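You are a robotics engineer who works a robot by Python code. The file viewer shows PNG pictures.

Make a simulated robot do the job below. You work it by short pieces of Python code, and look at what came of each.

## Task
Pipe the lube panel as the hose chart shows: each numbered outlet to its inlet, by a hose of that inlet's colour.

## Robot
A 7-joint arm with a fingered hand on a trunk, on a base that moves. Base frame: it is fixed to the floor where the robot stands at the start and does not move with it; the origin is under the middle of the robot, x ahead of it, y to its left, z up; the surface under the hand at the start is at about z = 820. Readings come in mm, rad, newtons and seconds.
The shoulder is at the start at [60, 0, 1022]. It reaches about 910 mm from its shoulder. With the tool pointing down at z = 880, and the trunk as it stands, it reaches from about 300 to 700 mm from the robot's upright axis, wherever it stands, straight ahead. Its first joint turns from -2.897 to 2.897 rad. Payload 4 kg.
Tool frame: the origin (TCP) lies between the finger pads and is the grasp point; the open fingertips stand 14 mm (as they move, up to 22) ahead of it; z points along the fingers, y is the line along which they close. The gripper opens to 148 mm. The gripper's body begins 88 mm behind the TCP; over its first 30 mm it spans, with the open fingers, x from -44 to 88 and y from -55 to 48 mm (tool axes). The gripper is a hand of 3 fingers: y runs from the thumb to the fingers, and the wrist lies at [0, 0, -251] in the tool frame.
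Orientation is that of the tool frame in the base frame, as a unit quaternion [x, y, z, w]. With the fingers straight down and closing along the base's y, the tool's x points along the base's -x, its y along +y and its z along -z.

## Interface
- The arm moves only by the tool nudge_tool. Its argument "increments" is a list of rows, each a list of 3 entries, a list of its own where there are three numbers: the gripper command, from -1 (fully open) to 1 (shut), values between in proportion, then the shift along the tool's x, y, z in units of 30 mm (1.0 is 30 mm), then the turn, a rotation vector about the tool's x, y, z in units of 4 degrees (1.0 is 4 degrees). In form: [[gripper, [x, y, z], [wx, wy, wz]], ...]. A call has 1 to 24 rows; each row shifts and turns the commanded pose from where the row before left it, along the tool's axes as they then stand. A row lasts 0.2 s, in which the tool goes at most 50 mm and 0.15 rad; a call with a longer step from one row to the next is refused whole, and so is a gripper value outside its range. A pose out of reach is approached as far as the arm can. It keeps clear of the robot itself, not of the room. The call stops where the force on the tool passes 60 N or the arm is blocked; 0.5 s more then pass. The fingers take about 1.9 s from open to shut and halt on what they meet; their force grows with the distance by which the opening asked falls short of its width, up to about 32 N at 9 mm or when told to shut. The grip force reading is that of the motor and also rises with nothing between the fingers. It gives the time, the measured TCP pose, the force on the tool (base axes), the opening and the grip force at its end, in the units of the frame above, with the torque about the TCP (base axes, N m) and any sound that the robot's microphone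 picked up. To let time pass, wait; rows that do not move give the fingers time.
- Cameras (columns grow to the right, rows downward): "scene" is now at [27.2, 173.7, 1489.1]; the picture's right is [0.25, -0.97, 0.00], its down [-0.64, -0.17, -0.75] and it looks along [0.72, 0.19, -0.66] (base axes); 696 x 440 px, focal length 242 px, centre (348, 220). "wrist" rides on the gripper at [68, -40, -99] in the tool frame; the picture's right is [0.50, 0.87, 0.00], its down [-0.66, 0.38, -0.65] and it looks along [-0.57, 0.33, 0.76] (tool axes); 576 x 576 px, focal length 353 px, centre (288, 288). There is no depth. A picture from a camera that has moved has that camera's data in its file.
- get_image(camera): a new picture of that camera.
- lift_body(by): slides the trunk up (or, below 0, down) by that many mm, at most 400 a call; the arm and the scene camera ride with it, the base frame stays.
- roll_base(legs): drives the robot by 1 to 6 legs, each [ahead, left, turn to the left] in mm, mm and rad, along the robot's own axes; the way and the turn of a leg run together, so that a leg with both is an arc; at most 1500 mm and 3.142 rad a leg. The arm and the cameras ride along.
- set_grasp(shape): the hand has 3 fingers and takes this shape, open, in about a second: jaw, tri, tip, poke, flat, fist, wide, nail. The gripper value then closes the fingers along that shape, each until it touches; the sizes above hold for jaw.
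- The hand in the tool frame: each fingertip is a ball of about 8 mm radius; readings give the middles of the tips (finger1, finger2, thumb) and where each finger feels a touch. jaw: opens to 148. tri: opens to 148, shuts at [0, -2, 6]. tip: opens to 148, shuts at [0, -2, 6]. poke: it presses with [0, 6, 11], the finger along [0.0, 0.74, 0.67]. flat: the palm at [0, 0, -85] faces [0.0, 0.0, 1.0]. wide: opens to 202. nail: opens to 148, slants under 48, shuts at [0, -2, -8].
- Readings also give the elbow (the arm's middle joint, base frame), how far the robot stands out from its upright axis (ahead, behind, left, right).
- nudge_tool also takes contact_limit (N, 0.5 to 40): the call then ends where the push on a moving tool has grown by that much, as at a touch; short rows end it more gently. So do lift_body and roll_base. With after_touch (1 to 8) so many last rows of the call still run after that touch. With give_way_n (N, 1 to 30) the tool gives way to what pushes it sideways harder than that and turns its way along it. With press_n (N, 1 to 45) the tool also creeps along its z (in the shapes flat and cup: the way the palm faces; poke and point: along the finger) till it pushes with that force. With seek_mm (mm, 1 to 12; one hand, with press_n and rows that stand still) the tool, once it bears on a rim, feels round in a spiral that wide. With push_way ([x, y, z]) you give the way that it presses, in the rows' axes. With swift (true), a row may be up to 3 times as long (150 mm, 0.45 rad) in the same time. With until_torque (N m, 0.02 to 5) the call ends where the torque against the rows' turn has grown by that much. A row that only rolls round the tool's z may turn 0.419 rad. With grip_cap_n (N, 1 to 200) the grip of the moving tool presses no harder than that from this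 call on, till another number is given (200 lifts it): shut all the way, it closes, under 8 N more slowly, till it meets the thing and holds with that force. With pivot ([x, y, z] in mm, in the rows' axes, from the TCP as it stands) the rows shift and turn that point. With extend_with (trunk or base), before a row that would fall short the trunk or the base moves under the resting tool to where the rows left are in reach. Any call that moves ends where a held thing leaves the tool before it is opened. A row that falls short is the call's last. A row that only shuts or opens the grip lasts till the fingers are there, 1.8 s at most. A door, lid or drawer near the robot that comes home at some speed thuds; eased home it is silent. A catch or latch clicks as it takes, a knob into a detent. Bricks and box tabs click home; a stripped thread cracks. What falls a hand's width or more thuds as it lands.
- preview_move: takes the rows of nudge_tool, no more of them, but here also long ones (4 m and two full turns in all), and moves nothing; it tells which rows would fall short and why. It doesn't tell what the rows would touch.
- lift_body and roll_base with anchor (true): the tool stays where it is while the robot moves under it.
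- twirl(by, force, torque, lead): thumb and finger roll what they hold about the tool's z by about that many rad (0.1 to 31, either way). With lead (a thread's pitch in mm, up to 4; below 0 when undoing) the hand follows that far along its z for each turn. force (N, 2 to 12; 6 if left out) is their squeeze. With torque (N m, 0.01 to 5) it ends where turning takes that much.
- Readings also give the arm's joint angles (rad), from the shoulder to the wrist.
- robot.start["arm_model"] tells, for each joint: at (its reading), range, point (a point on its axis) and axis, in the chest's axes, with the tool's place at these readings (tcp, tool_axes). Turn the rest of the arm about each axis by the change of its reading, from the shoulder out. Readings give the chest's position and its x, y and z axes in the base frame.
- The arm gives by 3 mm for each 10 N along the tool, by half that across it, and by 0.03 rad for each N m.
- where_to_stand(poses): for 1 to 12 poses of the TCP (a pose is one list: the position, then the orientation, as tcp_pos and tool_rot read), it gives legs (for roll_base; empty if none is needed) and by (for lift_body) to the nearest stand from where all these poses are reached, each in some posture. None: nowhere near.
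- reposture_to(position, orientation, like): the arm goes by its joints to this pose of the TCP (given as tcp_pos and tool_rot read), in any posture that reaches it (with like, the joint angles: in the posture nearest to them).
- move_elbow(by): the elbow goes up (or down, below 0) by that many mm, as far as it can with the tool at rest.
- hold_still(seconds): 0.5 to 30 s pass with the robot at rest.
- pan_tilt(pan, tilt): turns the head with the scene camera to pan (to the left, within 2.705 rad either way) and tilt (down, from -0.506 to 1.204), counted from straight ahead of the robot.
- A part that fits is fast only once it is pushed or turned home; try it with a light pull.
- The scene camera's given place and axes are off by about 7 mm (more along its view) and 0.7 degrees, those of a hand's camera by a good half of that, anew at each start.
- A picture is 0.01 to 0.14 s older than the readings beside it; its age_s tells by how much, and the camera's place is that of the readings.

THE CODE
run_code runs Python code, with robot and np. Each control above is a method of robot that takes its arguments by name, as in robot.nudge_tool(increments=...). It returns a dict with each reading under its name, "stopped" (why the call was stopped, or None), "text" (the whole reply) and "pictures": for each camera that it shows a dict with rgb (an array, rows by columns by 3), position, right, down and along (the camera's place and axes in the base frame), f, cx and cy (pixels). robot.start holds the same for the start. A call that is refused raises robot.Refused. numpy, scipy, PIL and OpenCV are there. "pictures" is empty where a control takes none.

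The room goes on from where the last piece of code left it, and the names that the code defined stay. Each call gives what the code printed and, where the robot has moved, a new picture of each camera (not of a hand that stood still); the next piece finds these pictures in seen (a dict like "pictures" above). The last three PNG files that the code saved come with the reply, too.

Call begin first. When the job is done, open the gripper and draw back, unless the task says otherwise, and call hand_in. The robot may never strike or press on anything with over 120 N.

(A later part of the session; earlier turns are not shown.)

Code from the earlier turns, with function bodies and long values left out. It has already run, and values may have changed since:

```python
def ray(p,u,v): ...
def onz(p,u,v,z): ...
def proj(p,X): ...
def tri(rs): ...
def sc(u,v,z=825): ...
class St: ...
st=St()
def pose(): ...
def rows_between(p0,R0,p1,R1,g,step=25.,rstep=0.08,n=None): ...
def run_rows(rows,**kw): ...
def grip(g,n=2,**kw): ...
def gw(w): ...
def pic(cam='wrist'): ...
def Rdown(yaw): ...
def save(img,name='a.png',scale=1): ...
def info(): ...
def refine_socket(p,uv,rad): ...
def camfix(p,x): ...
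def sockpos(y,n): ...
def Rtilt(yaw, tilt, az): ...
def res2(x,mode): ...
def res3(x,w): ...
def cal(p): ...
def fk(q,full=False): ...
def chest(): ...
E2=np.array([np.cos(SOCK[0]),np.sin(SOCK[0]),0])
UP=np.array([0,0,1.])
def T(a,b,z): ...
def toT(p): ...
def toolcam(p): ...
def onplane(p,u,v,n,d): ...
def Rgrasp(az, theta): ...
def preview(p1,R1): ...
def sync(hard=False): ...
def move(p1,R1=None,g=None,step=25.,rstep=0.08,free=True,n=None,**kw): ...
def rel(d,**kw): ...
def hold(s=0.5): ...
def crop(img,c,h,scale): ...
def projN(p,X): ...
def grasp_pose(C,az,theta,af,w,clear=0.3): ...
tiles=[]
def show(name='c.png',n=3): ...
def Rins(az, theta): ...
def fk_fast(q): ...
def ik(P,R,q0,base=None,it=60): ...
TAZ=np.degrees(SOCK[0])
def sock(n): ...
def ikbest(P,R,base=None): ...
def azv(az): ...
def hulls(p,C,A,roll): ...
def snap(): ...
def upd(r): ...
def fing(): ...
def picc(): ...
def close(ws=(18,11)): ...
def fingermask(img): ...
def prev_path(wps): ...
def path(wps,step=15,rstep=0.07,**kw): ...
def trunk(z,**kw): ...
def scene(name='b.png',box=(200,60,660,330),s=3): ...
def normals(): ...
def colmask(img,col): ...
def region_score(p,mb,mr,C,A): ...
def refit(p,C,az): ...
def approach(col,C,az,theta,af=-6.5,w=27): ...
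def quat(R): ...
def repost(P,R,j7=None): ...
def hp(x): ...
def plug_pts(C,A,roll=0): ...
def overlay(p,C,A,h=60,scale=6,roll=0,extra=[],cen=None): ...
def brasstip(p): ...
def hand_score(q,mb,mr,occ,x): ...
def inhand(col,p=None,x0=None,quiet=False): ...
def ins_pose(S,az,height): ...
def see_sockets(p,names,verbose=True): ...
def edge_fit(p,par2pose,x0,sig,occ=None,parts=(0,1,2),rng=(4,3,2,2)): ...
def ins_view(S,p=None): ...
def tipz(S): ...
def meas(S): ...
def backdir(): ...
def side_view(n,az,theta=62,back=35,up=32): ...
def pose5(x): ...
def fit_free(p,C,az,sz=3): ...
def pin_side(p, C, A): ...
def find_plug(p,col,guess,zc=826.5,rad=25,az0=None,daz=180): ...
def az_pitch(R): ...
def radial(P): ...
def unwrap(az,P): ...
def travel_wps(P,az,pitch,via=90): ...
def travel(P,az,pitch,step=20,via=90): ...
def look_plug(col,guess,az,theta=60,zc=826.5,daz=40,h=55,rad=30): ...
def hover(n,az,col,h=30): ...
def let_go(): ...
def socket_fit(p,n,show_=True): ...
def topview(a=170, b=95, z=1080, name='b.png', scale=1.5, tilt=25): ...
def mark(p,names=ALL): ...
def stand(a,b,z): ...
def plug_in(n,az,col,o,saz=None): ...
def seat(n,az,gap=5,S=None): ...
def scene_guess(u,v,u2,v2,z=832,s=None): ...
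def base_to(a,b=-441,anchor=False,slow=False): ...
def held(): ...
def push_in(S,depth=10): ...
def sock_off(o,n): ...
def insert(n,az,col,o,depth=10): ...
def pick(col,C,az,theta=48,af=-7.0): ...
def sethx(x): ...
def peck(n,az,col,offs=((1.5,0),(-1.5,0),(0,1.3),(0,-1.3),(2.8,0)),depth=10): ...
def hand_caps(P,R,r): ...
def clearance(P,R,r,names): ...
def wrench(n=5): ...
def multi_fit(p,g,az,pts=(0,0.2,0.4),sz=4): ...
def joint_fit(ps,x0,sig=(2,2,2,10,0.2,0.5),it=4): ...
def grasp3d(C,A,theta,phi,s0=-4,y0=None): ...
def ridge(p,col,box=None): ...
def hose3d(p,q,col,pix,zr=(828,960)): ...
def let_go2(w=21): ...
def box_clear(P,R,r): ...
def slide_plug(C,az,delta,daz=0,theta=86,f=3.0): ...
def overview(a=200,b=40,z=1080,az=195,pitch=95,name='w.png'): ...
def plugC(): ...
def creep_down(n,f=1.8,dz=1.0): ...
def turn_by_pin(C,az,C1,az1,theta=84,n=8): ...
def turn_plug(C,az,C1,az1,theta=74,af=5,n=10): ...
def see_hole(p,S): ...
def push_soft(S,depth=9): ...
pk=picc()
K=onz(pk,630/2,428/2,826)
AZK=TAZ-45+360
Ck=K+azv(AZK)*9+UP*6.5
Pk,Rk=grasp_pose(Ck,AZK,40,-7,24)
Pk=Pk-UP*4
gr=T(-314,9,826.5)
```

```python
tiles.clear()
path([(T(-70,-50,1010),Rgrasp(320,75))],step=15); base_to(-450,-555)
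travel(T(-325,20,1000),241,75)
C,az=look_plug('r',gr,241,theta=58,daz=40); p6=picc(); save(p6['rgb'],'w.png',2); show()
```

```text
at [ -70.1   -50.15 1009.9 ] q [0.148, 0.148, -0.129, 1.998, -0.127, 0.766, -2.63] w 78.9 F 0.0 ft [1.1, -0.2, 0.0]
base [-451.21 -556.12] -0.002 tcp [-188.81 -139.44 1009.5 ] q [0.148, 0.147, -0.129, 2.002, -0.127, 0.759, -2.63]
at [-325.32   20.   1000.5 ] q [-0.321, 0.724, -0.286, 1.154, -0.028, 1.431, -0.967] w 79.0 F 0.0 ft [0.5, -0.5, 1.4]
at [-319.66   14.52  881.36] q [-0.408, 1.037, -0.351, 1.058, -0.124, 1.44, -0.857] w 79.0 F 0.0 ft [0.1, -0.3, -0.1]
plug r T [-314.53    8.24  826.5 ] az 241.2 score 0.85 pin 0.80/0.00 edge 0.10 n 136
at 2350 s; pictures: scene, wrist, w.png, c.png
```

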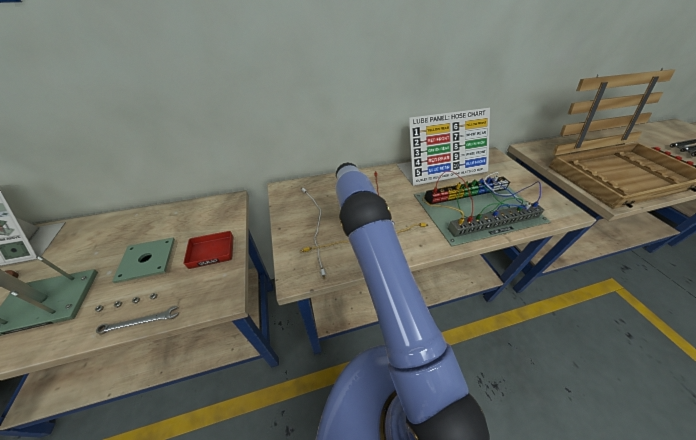

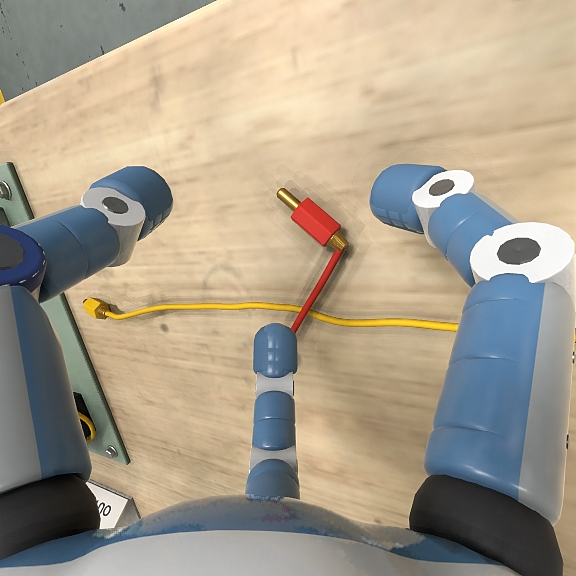

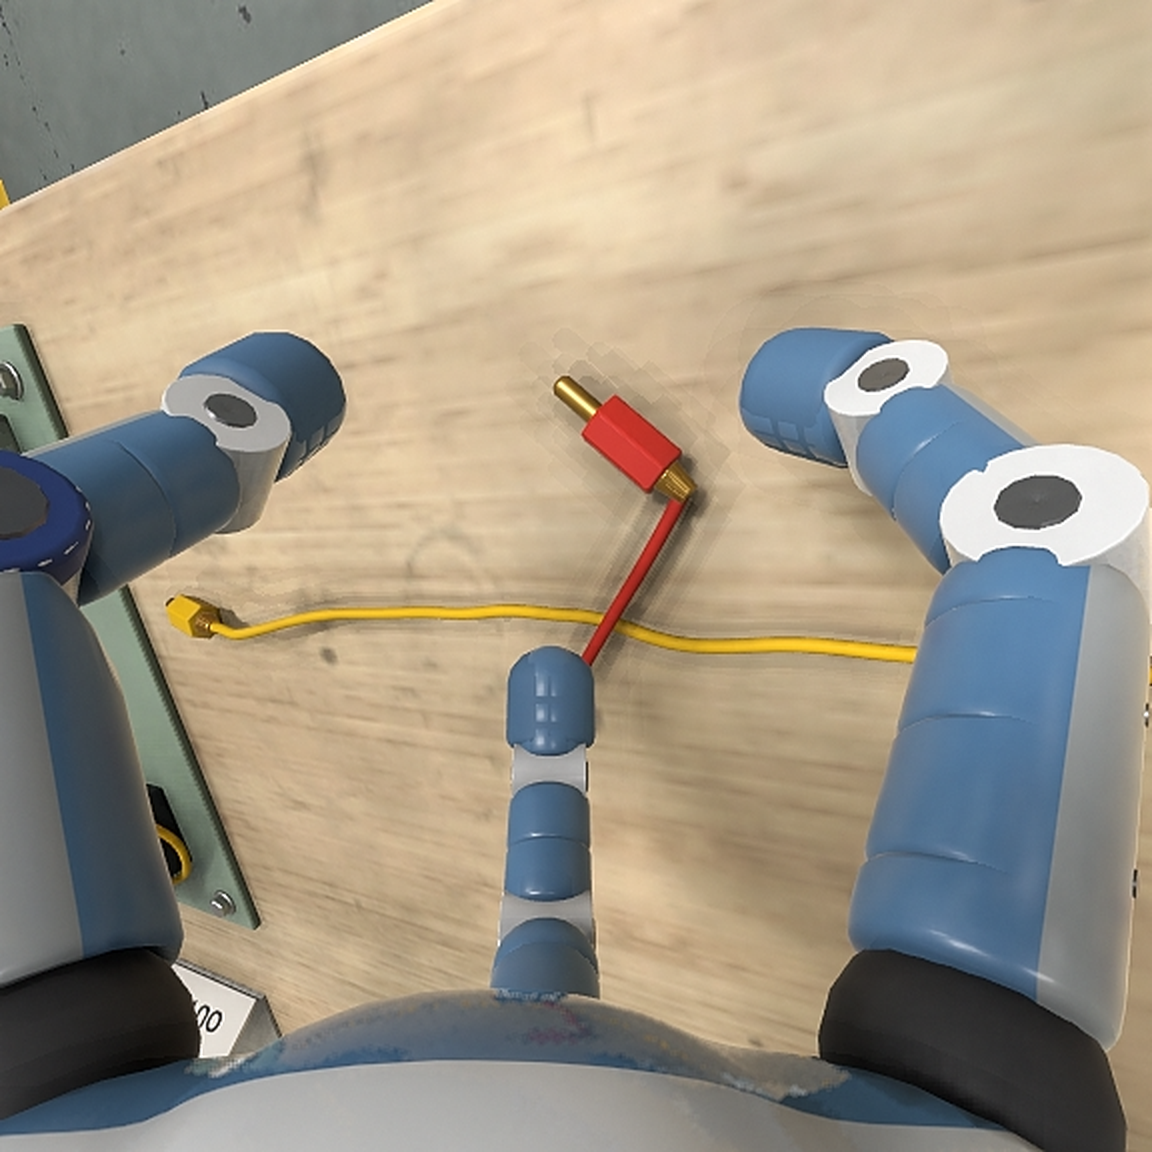

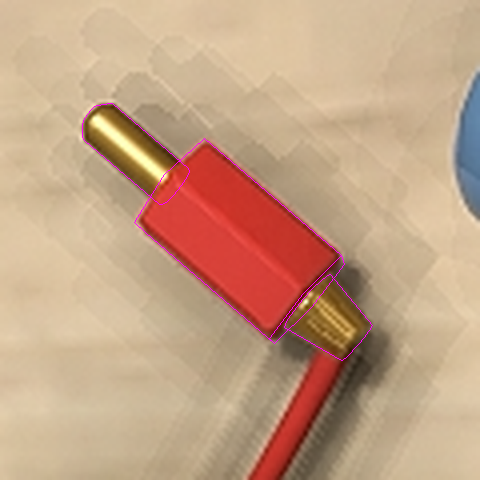

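```python
tiles.clear()
try: pick('r',C,az,theta=48)
except RuntimeError as e:
    print(e); held()
    if st.r['grip_width']<5: raise
th=st.hx[3]
path([(T(-330,-75,856),Rgrasp(235,50)),(T(-280,-85,860),Rgrasp(270,50)),(T(-130,-85,860),Rgrasp(305,50))],step=8,rstep=0.05); held()
P=st.cp.copy(); R=Rgrasp(AZK,th); P=Ck+UP*12-R@hp(st.hx)[0]
path([(P,R)],step=6,rstep=0.04); hold(); sync(); inhand('r',x0=st.hx); fing(); show()
s=scene('b.png',(290,150,550,300),5)
```

```text
at [-317.85   11.19  861.88] q [-0.438, 1.192, -0.38, 0.901, -0.187, 1.578, -0.831] w 26.0 F 0.1 ft [-0.1, -1.0, -0.4]
  refit [-0.36  0.11  0.  ] daz -0.4 edge 0.26 n 134
STOPPED: stopped in row 8: the force on the tool changed by as much as was asked; the commanded pose now lies on the ro
  contact dz -0.7 [[11.1, 11.1, 15.4], [-10.9, 11.1, 14.1], None]
  w 7.4 F 5.3 [[10.7, 3.8, 4.7], [-12.2, 5.1, 5.4], [-0.1, -6.9, 5.3]] touch [[6.5, 5.5, 7.3], [-7.3, 7.4, 7.2], [0.1, -3.8, 9.7]] ft [-0.6, -1.1, 3.6] [405.0, 234.2, 837.8]
  w 5.6 F 12.1 [[9.5, 4.0, 4.9], [-10.7, 4.1, 5.0], [0.3, -3.8, 3.5]] touch [[5.9, 4.9, 9.2], [-5.2, 6.4, 9.2], None] ft [0.3, 0.1, -0.9] [404.3, 234.9, 852.6]
inhand [-0.41  4.37 14.69 46.65 -0.63  0.08] tip [ -0.68 -13.81  31.85] edge 0.08 n 62 fingers s -6.5 h 7.3
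at [-129.92  -84.9   859.8 ] q [-0.572, 0.813, -0.86, 2.108, -1.103, -0.023, -1.047] w 5.7 F 12.1 ft [0.1, 0.4, 0.3]
at [-56.03 -57.01 858.05] q [-0.456, 1.122, -1.143, 2.023, -0.909, -0.721, -1.511] w 5.7 F 11.7 ft [-0.5, 0.8, 0.7]
inhand [-0.46  4.57 14.48 52.24 -0.24  0.06] tip [ -0.57 -15.19  29.79] edge 0.24 n 67 fingers s -5.4 h 7.9
  w 5.7 F 11.8 [[9.5, 4.0, 4.9], [-10.7, 4.1, 5.0], [0.7, -2.8, 3.2]] touch [[6.0, 4.4, 8.4], [-6.2, 5.4, 10.4], None] ft [-0.4, 0.6, -0.1] [409.3, -37.1, 857.5]
at 2378 s; pictures: scene, wrist, c.png, b.png
```

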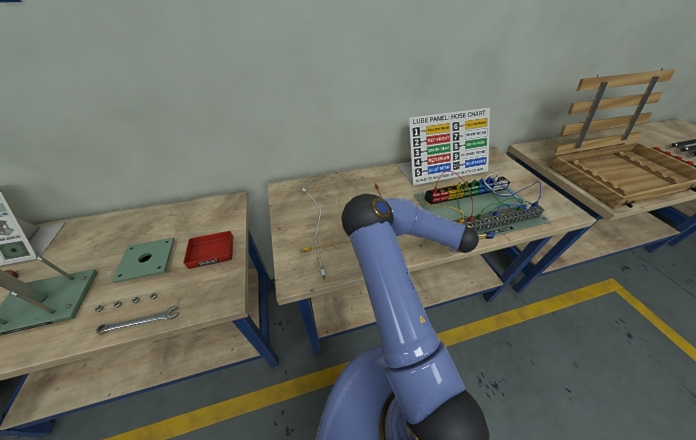

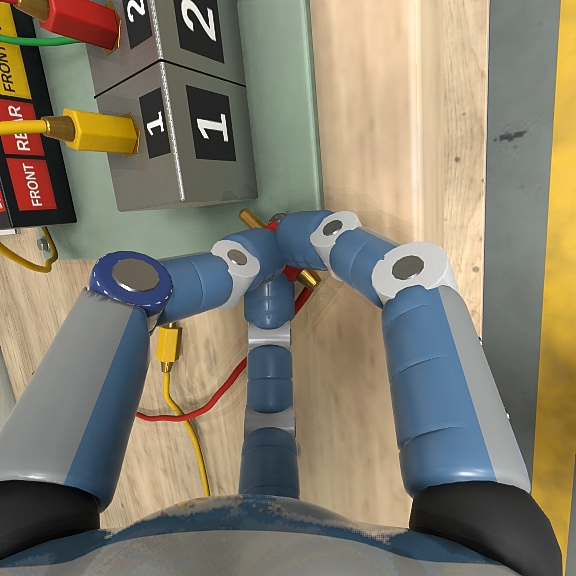

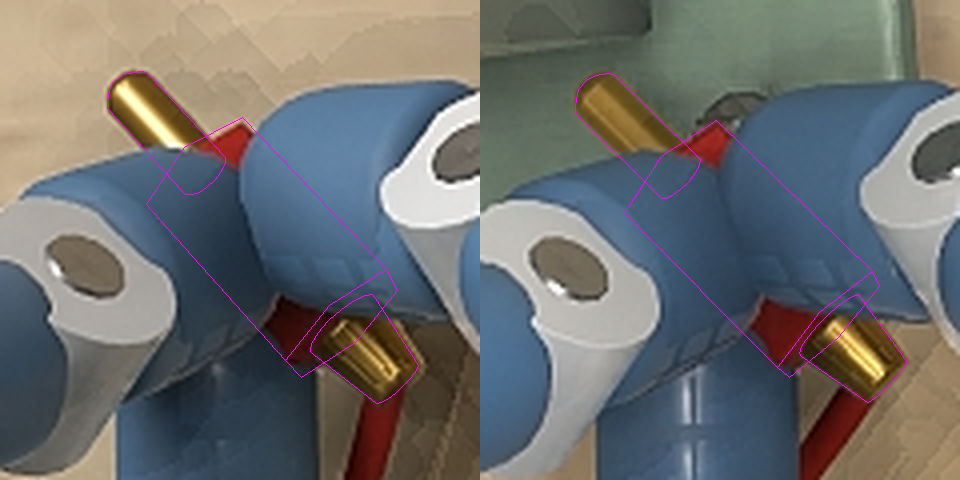

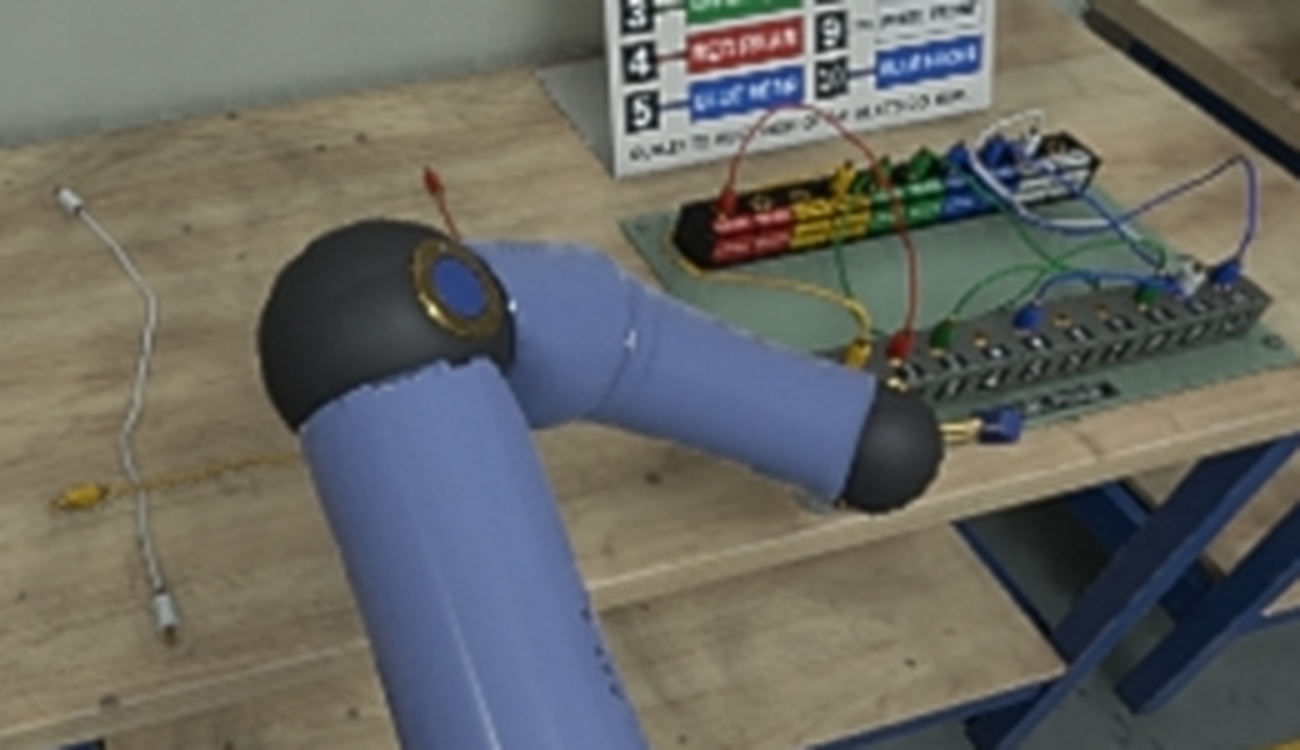

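```python
tiles.clear()
def set_on_corner(col):
    R=Rgrasp(AZK,st.hx[3]); Ck=K+azv(AZK)*10+UP*6.5
    path([(Ck+UP*8-R@hp(st.hx)[0],R)],step=3,rstep=0.03); move(Ck+UP*2.5-R@hp(st.hx)[0],step=2); hold(); sync()
    creep_down(6,f=1.2)
    grip(gw(25),n=5,grip_cap_n=3); hold(); sync(); move(st.cp+UP*4,step=2); hold(); sync()
    p=picc(); x=fit_free(p,Ck,AZK,sz=1.5); print('rel corner',(x[:3]-K)@azv(AZK),(x[:3]-K)@azv(AZK+90)); return x
x=set_on_corner('r'); show(); save(pic()['rgb'][130:450,130:450],'w.png',4)
```

```text
at [-54.29 -55.23 854.68] q [-0.407, 1.073, -1.11, 1.948, -1.145, -0.667, -1.356] w 5.7 F 11.8 ft [-0.7, 0.1, -0.3]
833.6/-0.6 832.6/0.1 831.6/1.0 830.6/3.4
free fit [414.51 -38.74 830.69 322.24  -0.02  -0.02] pitch -1.2 0.17 140
rel corner 8.024849155660506 0.9489954934940495
at 2388 s; pictures: scene, wrist, c.png, w.png
```

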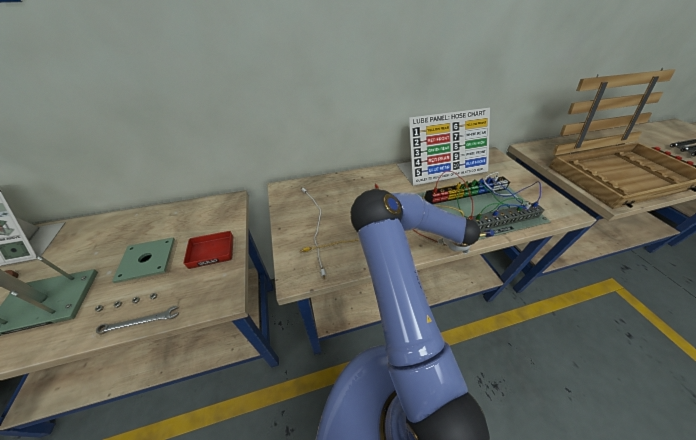

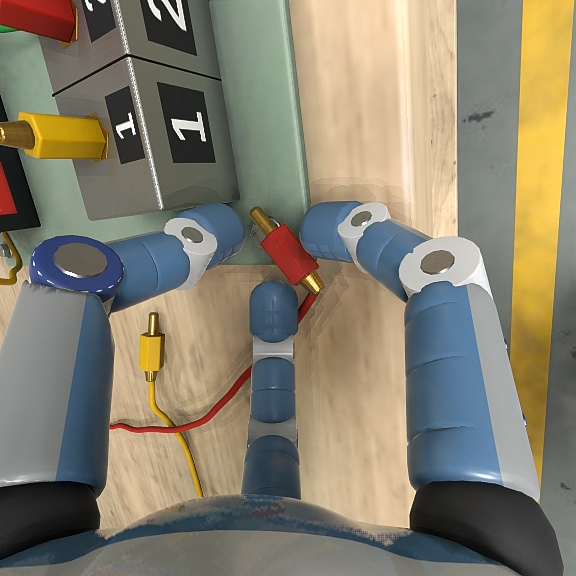

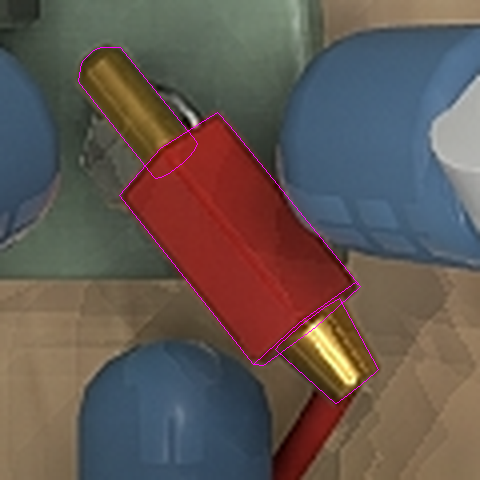

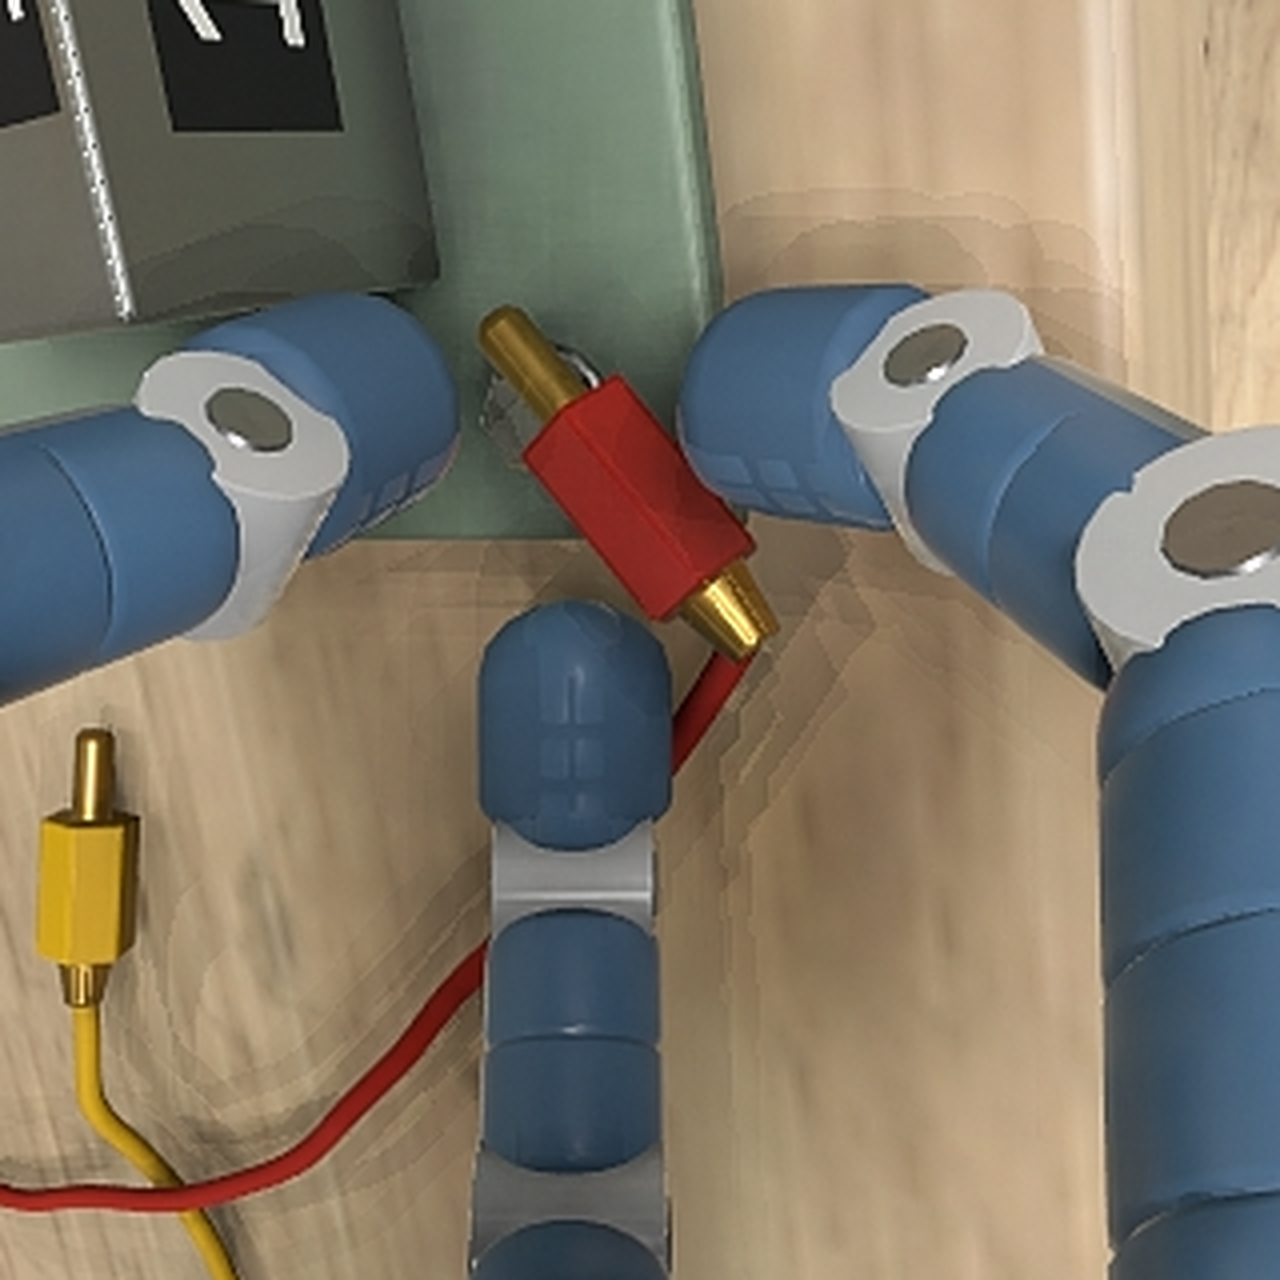

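```python
tiles.clear()
def deep_grip(col,x,theta=40):
    C=x[:3].copy(); az=x[3]; C[2]=0.5*(C[2]+832)
    P,R=grasp_pose(C,az,theta,-7,23)
    path([(P+UP*5,R)],step=3,rstep=0.03); grip(gw(23),n=2,grip_cap_n=3); hold(); sync()
    r=move(P-UP*8,step=1,contact_limit=2.5,free=False); print('  dz %.1f'%(st.cp[2]-P[2]),r.get('touch')); hold()
    if st.cp[2]-P[2]>-3.5 and st.r['mean force'][2]<1:
        r=move(P-UP*8,step=1,contact_limit=2.5,free=False); print('  again dz %.1f'%(st.cp[2]-P[2]),r.get('touch')); hold()
    snap(); fing()
    grip(1.0,n=4,grip_cap_n=3); fing(); grip(1.0,n=2,grip_cap_n=6); fing(); snap()
    z=st.cp+UP*18; r=move(z,step=2)
    if r['stopped']: move(z,step=2)
    grip(1.0,n=3,grip_cap_n=12); hold(2); fing(); sync(); inhand(col)
deep_grip('r',x); show()
```

```text
at [-57.45 -55.69 849.31] q [-0.567, 1.237, -1.157, 2.068, -0.621, -0.639, -1.508] w 24.8 F 0.0 ft [0.6, 0.4, 0.9]
STOPPED: stopped in row 13: the force on the tool changed by as much as was asked; the commanded pose now lies on the r
  dz -6.2 [[19.0, 16.1, 11.3], None, None]
  w 22.1 F 0.0 [[16.6, 9.3, 5.8], [-16.8, 8.3, 5.6], [-1.0, -19.3, 5.3]] touch [[18.1, 17.0, 11.1], [-17.8, 15.4, 12.1], None] ft [-0.5, 1.4, 2.5] [408.5, -35.5, 839.0]
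  w 12.5 F 2.9 [[12.3, 6.8, 6.3], [-14.5, 8.5, 7.0], [-1.0, -15.2, 6.0]] touch [[7.6, 6.9, 6.9], [-10.8, 5.2, 9.7], [-1.3, -9.3, 5.5]] ft [-1.1, 0.9, 0.6] [408.3, -35.5, 838.6]
  w 11.4 F 5.7 [[12.3, 5.7, 5.0], [-14.5, 8.5, 7.0], [-0.3, -13.3, 5.5]] touch [[6.9, 8.2, 8.2], [-10.5, 5.1, 9.9], [-1.6, -9.2, 6.3]] ft [-0.5, 1.5, 0.9] [408.2, -35.6, 838.7]
  w 11.6 F 8.1 [[10.2, 4.9, 4.8], [-13.1, 8.3, 5.4], [-0.5, -13.5, 6.8]] touch [[5.8, 4.7, 3.9], [-8.1, 6.0, 5.0], [-0.6, -8.2, 4.4]] ft [1.0, -0.5, -0.6] [408.9, -34.7, 857.2]
inhand [-0.98  4.98  3.65 67.55 -0.12 -0.12] tip [ -1.03 -18.13  13.2 ] edge 0.43 n 63 fingers s -0.9 h -2.0
at 2402 s; pictures: scene, wrist, c.png
```

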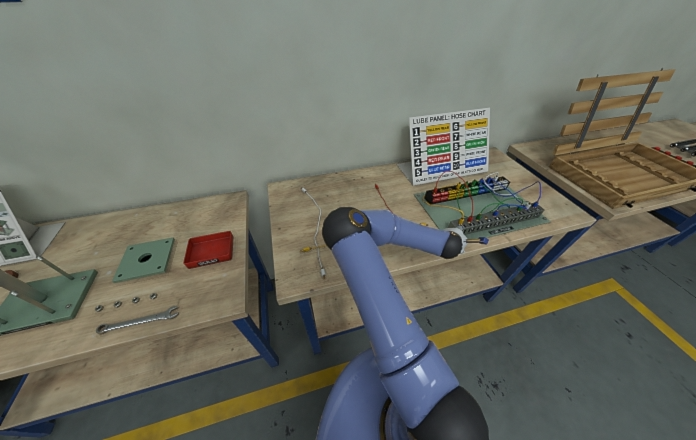

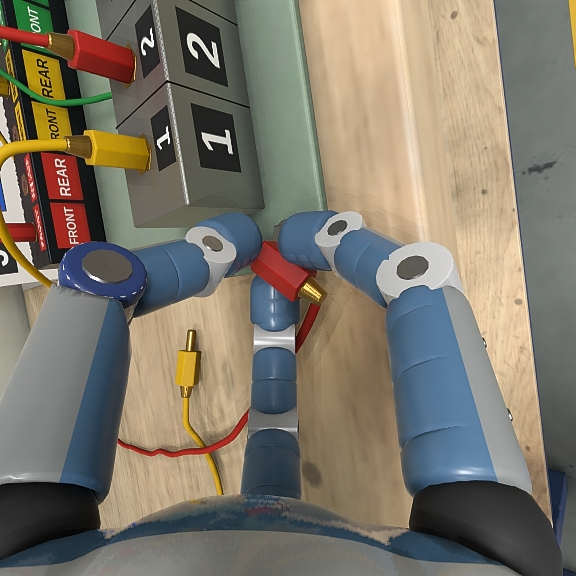

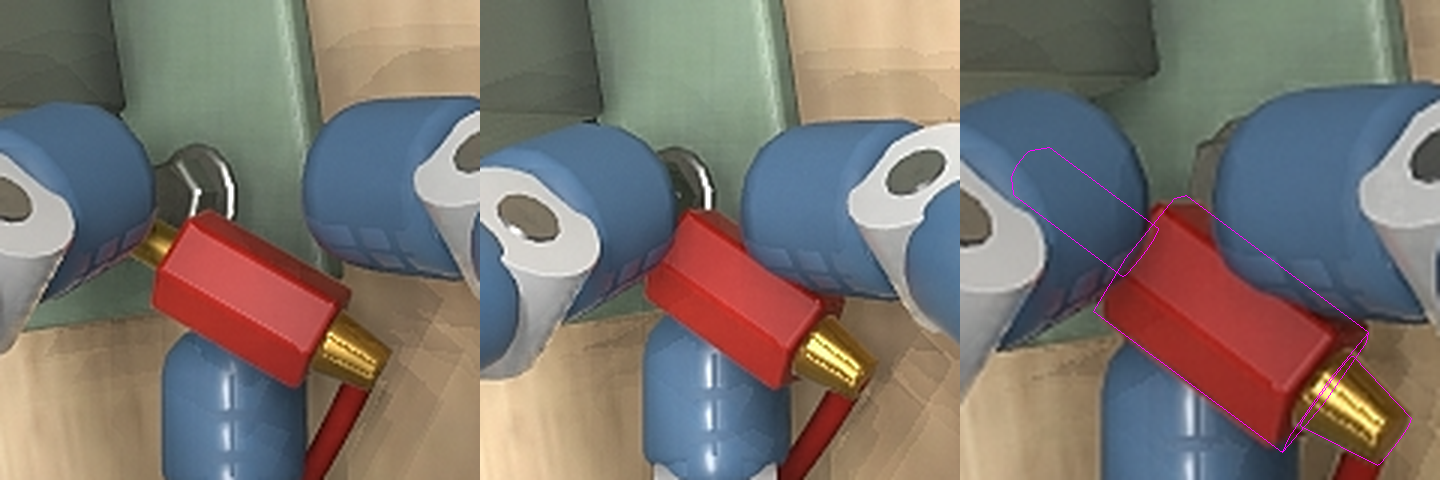

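```python
tiles.clear()
R=Rgrasp(AZK,60)
path([(T(-80,-100,865),R),(T(-130,-175,865),R)],step=8,rstep=0.04); held()
path([(T(-150,-150,860),R),(T(-100,-100,858),Rgrasp(AZK,66)),(T(-66,-66,856),Rgrasp(AZK,67))],step=6,rstep=0.04); hold(); sync(); inhand('r',x0=st.hx); fing(); show()
save(pic()['rgb'],'w.png',2)
```

```text
at [-129.94 -174.85  864.98] q [-0.538, 0.812, -1.192, 2.358, -1.237, -0.661, -1.559] w 11.7 F 8.0 ft [-0.9, -0.5, -0.2]
at [-65.97 -65.96 856.08] q [-0.326, 1.018, -1.087, 1.784, -1.737, -0.763, -0.887] w 11.7 F 8.4 ft [0.0, -0.7, 0.2]
inhand [-0.66  4.43  2.36 62.51 -0.54 -0.11] tip [ -0.89 -17.75  13.9 ] edge 0.29 n 59 fingers s -0.4 h -3.3
  w 11.7 F 8.2 [[10.7, 4.3, 4.8], [-13.1, 8.3, 5.4], [-0.5, -13.5, 6.8]] touch [[5.1, 5.2, 3.3], [-7.7, 4.8, 4.9], [-0.7, -9.2, 4.2]] ft [0.8, 0.0, -0.6] [397.8, -29.9, 856.3]
at 2415 s; pictures: scene, wrist, c.png, w.png
```

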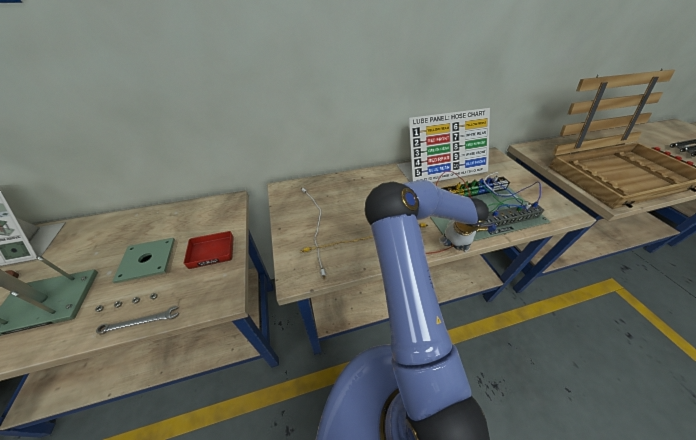

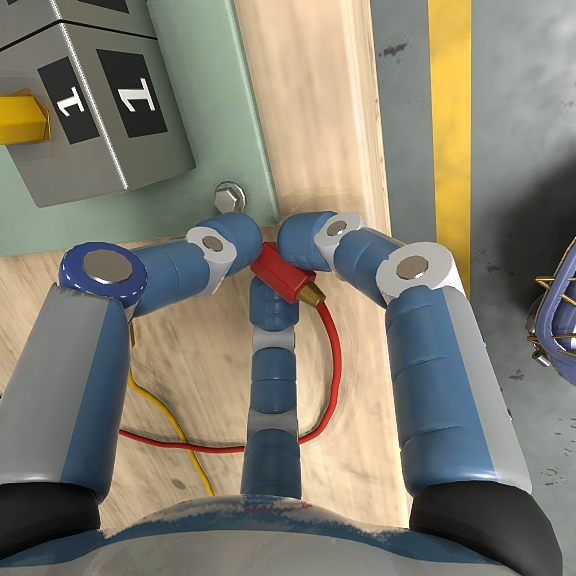

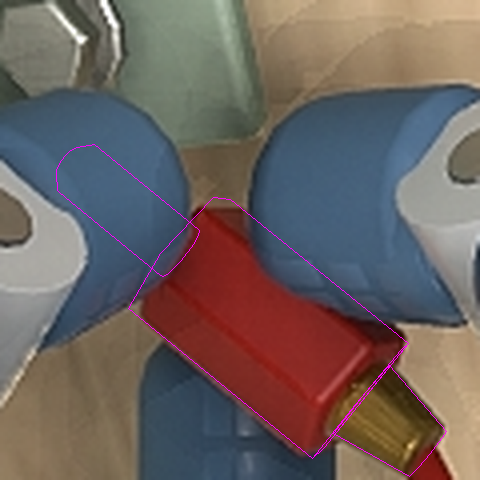

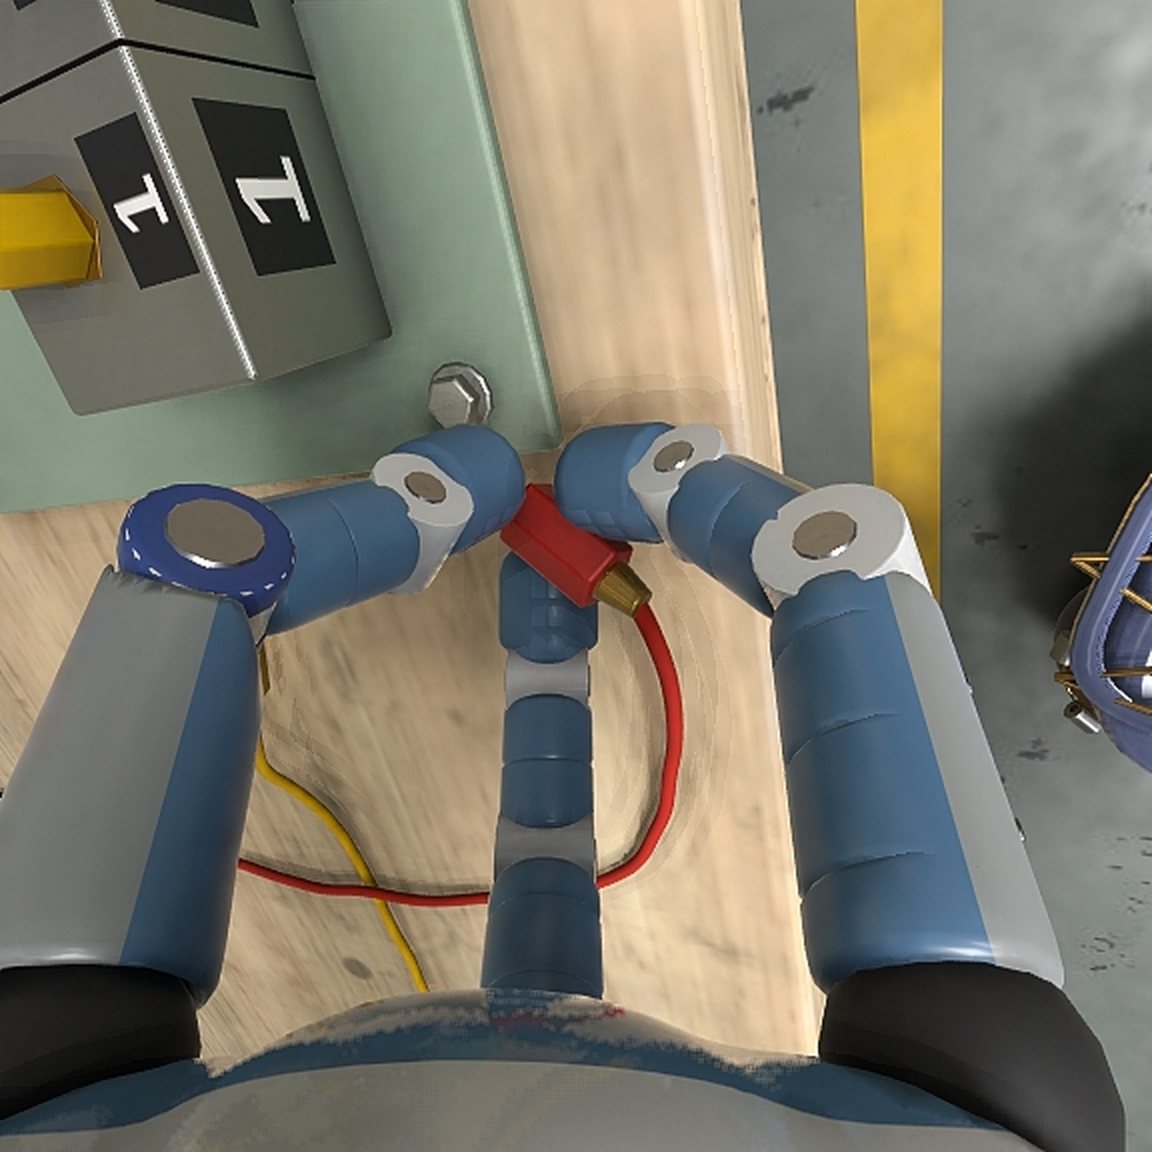

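```python
tiles.clear()
R=Rgrasp(AZK,63); Ck=K+azv(AZK)*11.5+UP*6
path([(Ck+UP*14-R@hp(st.hx)[0],R)],step=3,rstep=0.03); move(Ck+UP*7-R@hp(st.hx)[0],step=2); hold(); sync()
creep_down(8,f=1.2)
for w in (13,16,19): grip(gw(w),n=2,grip_cap_n=3)
grip(gw(25),n=3); hold(); sync(); move(st.cp+UP*6,step=2); hold(); sync()
p=picc(); x=fit_free(p,Ck,AZK,sz=1.5); print('rel corner',(x[:3]-K)@azv(AZK),(x[:3]-K)@azv(AZK+90)); show(); save(p['rgb'][130:450,130:450],'w.png',4)
```

```text
at [-47.24 -48.65 850.13] q [-0.286, 1.044, -1.045, 1.738, -1.648, -0.702, -0.942] w 11.7 F 8.5 ft [-0.9, -0.2, -0.4]
838.2/5.3
free fit [419.54 -40.93 831.47 336.21  -0.1   -0.04] pitch -5.8 0.71 102
rel corner 13.477800675276596 1.5108210375782922
at 2426 s; pictures: scene, wrist, c.png, w.png
```

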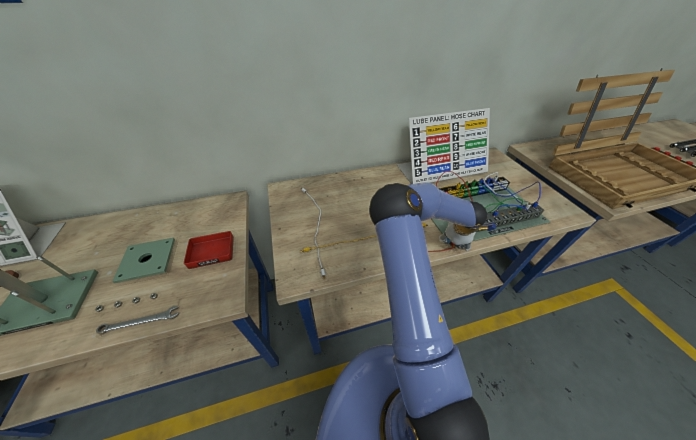

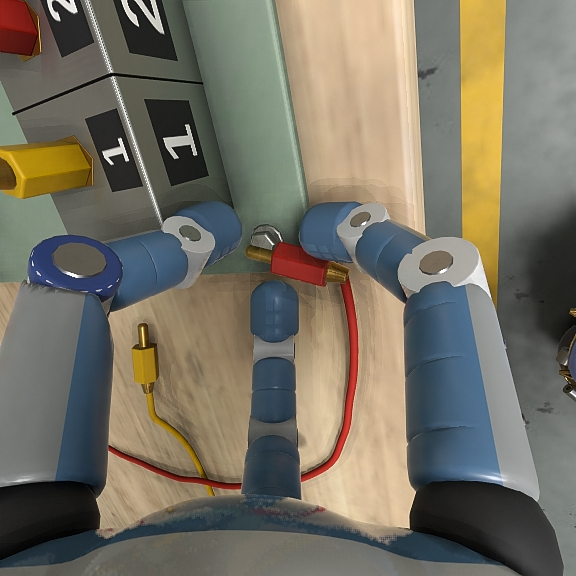

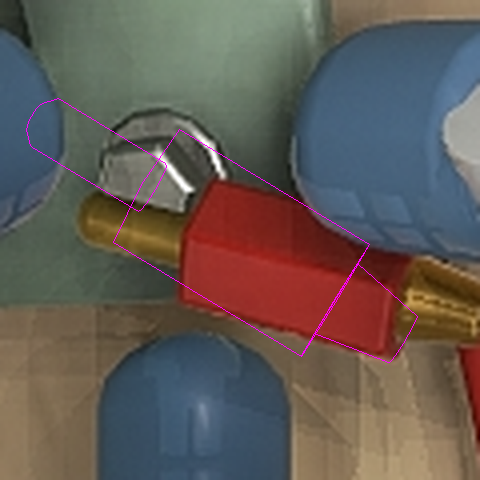

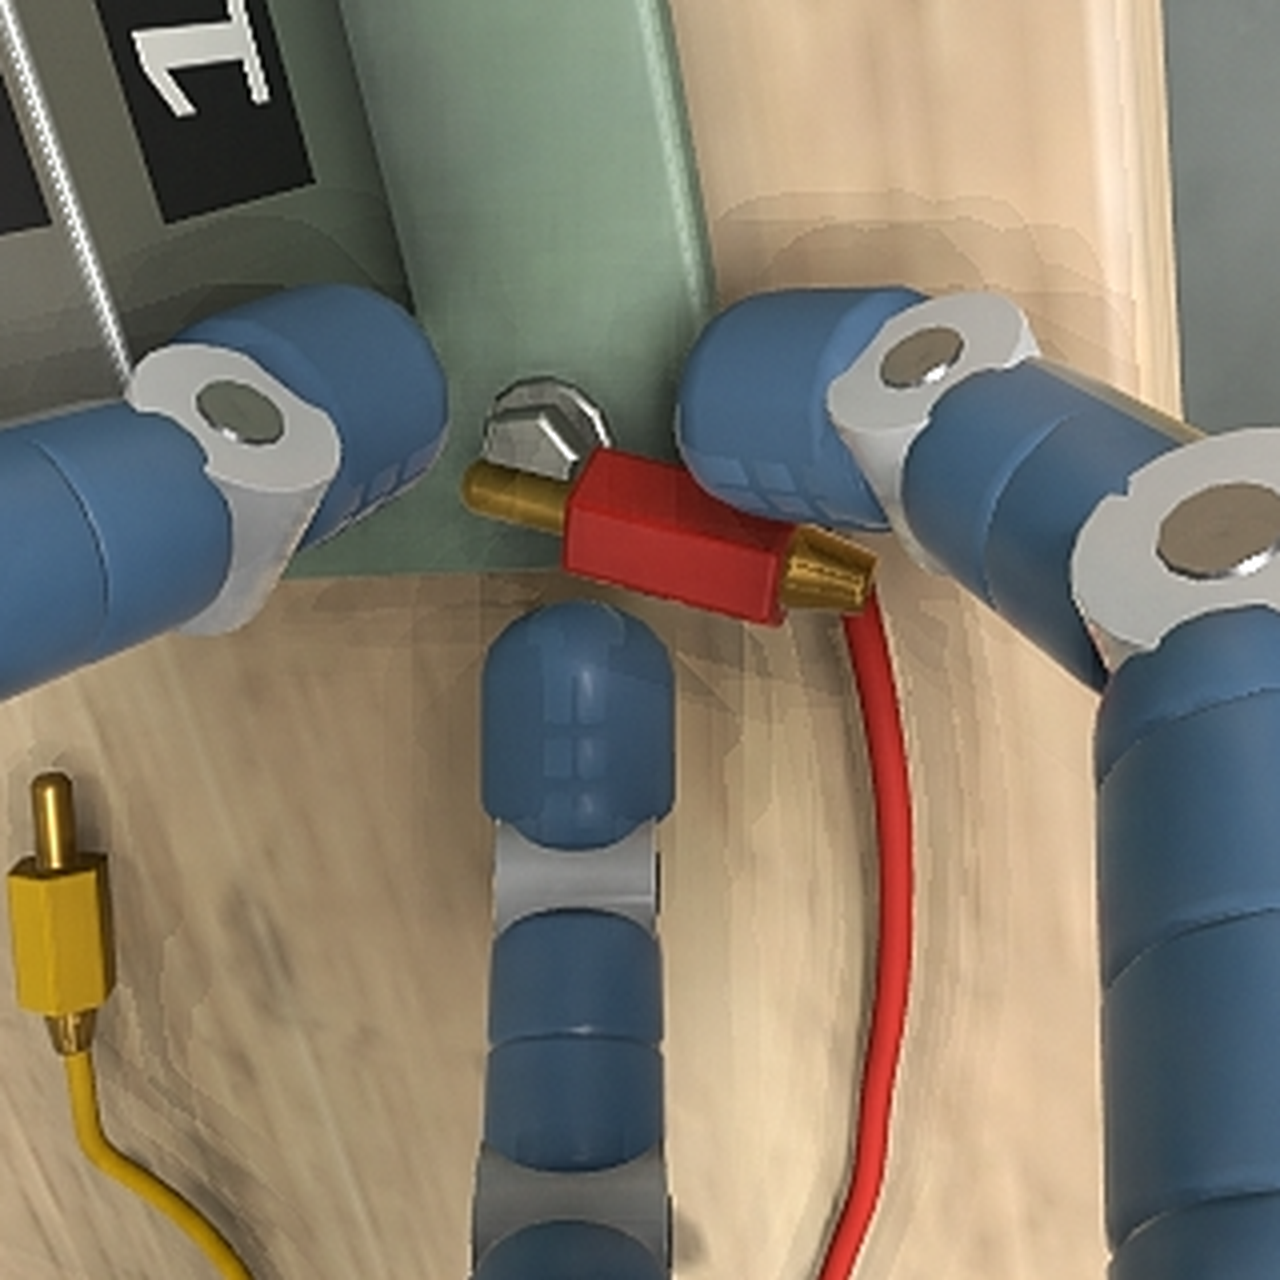

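```python
tiles.clear()
x=multi_fit(p,onz(p,130+675/4,130+540/4,832),356,pts=(0,-0.15),sz=1.5)
Kt=toT(K); print(Kt)
for af in (-7,-9):
  for sg in (1,-1):
    f=toT(x[:3]+azv(x[3])*af+azv(x[3]-90)*sg*14.5); print(af,sg,f[:2]-Kt[:2])
show()
```

```text
fit [413.62 -38.55 829.6  357.51  -0.02   1.05] T [-53.26 -52.8  829.6 ] pitch -1.0 edge 0.22 n 132
[-57.84 -58.34 826.  ]
-7 1 [16.2  -5.61]
-7 -1 [-11.38   3.38]
-9 1 [15.58 -7.51]
-9 -1 [-12.     1.48]
at 2426 s; pictures: c.png
```

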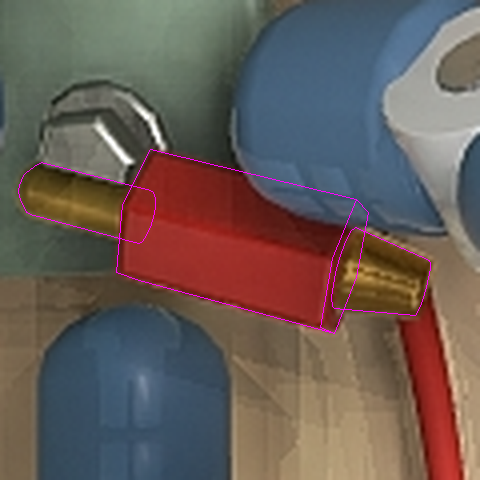

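```python
tiles.clear()
Cc,azc=refit(p,np.r_[(x[:3]+(p['position']-x[:3])*(1.5/(p['position'][2]-x[2])))[:2],831.1],x[3])
P,R=grasp_pose(Cc,azc-8,46,-8,23)
path([(P+UP*7,R)],step=3,rstep=0.03); grip(gw(22),n=2,grip_cap_n=3); hold(); sync()
r=move(P-UP*4.2,step=1,contact_limit=2.5,free=False); print('  dz %.1f'%(st.cp[2]-P[2]),r.get('touch')); hold(); fing()
p=picc(); x2=multi_fit(p,Cc,azc,pts=(0,-0.2),sz=1.5); c,A,_=pose5(x2); print(st.cR.T@(c-st.cp),st.cR.T@A); show()
```

```text
refit [-0.07  0.01  0.  ] daz 0.3 edge 0.29 n 132
at [-54.97 -58.83 850.89] q [-0.209, 1.016, -0.981, 2.002, -0.942, -0.923, -1.974] w 23.8 F 0.0 ft [-0.6, -0.8, 0.0]
  dz -4.2 [[17.9, 4.5, 15.1], None, None]
  w 20.7 F 0.1 [[16.9, 9.9, 6.1], [-15.0, 10.7, 6.6], [-0.2, -19.1, 5.1]] touch [[18.6, 5.6, 14.5], None, None] ft [-0.6, -0.5, 0.4] [408.1, -38.7, 840.1]
fit [411.61 -38.16 830.18 359.63   0.06   0.99] T [-54.17 -54.64 830.18] pitch 3.3 edge 0.21 n 110
[-0.82  3.77  9.98] [-0.17 -0.67  0.73]
at 2434 s; pictures: scene, wrist, c.png
```

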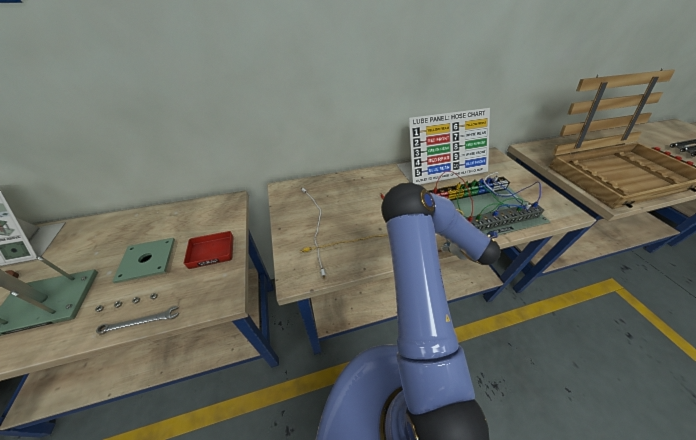

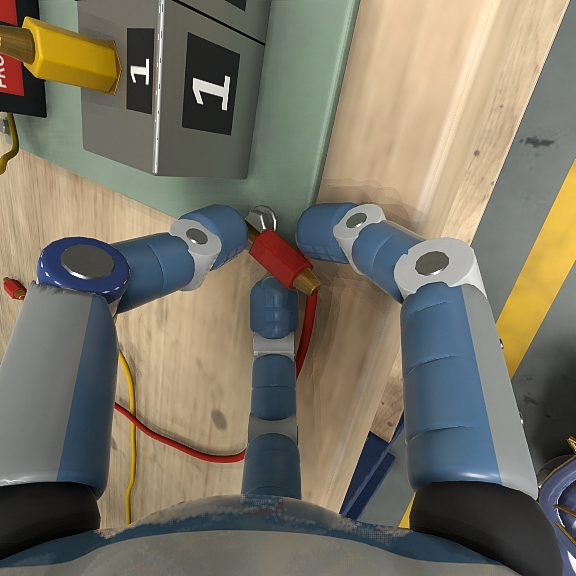

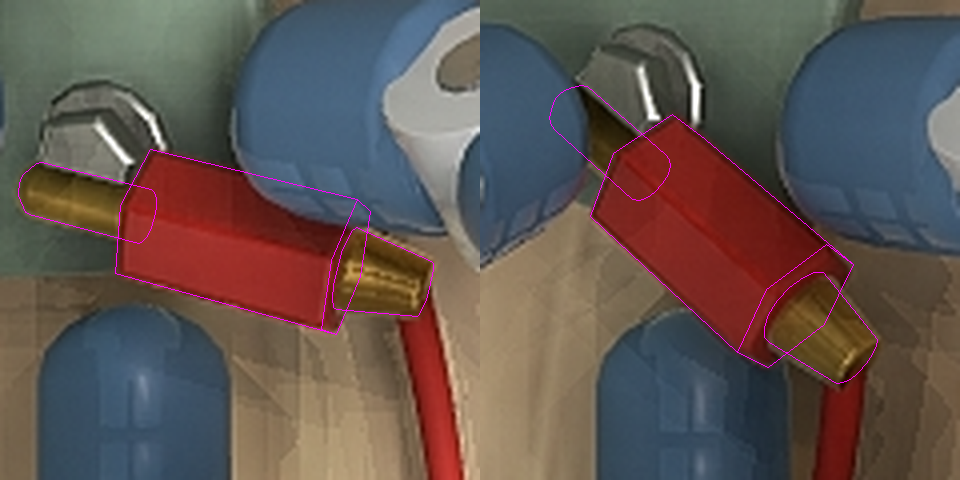

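```python
tiles.clear()
grip(1.0,n=4,grip_cap_n=3); fing(); grip(1.0,n=2,grip_cap_n=6); fing(); snap()
z=st.cp+UP*20; r=move(z,step=2)
if r['stopped']: move(z,step=2)
grip(1.0,n=3,grip_cap_n=12); hold(2); fing(); sync(); inhand('r'); show()
```

```text
w 11.5 F 2.8 [[14.8, 7.6, 6.4], [-12.0, 7.6, 6.0], [0.7, -12.6, 6.0]] touch [[11.7, 6.3, 9.8], [-6.9, 4.2, 5.2], [0.0, -6.8, 10.0]] ft [-1.2, -1.7, 0.9] [407.4, -38.7, 842.2]
  w 10.2 F 6.4 [[14.8, 7.6, 6.4], [-12.0, 7.6, 6.0], [-0.2, -11.2, 6.1]] touch [[11.7, 5.9, 8.9], [-6.5, 5.0, 5.2], [-0.5, -7.6, 9.5]] ft [-2.9, -2.1, 1.6] [407.4, -38.8, 842.4]
  w 10.8 F 8.2 [[12.9, 5.9, 5.3], [-12.0, 6.2, 4.9], [-0.1, -11.2, 4.9]] touch [[8.1, 4.0, 3.4], [-6.9, 3.8, 4.5], [0.0, -5.3, 8.0]] ft [-0.1, 0.4, -0.7] [408.1, -38.8, 858.9]
inhand [ 0.08  1.61  8.14 34.95 -0.97  0.01] tip [ -0.34 -12.71  28.63] edge 0.30 n 40 fingers s -5.0 h -1.9
at 2441 s; pictures: scene, wrist, c.png
```

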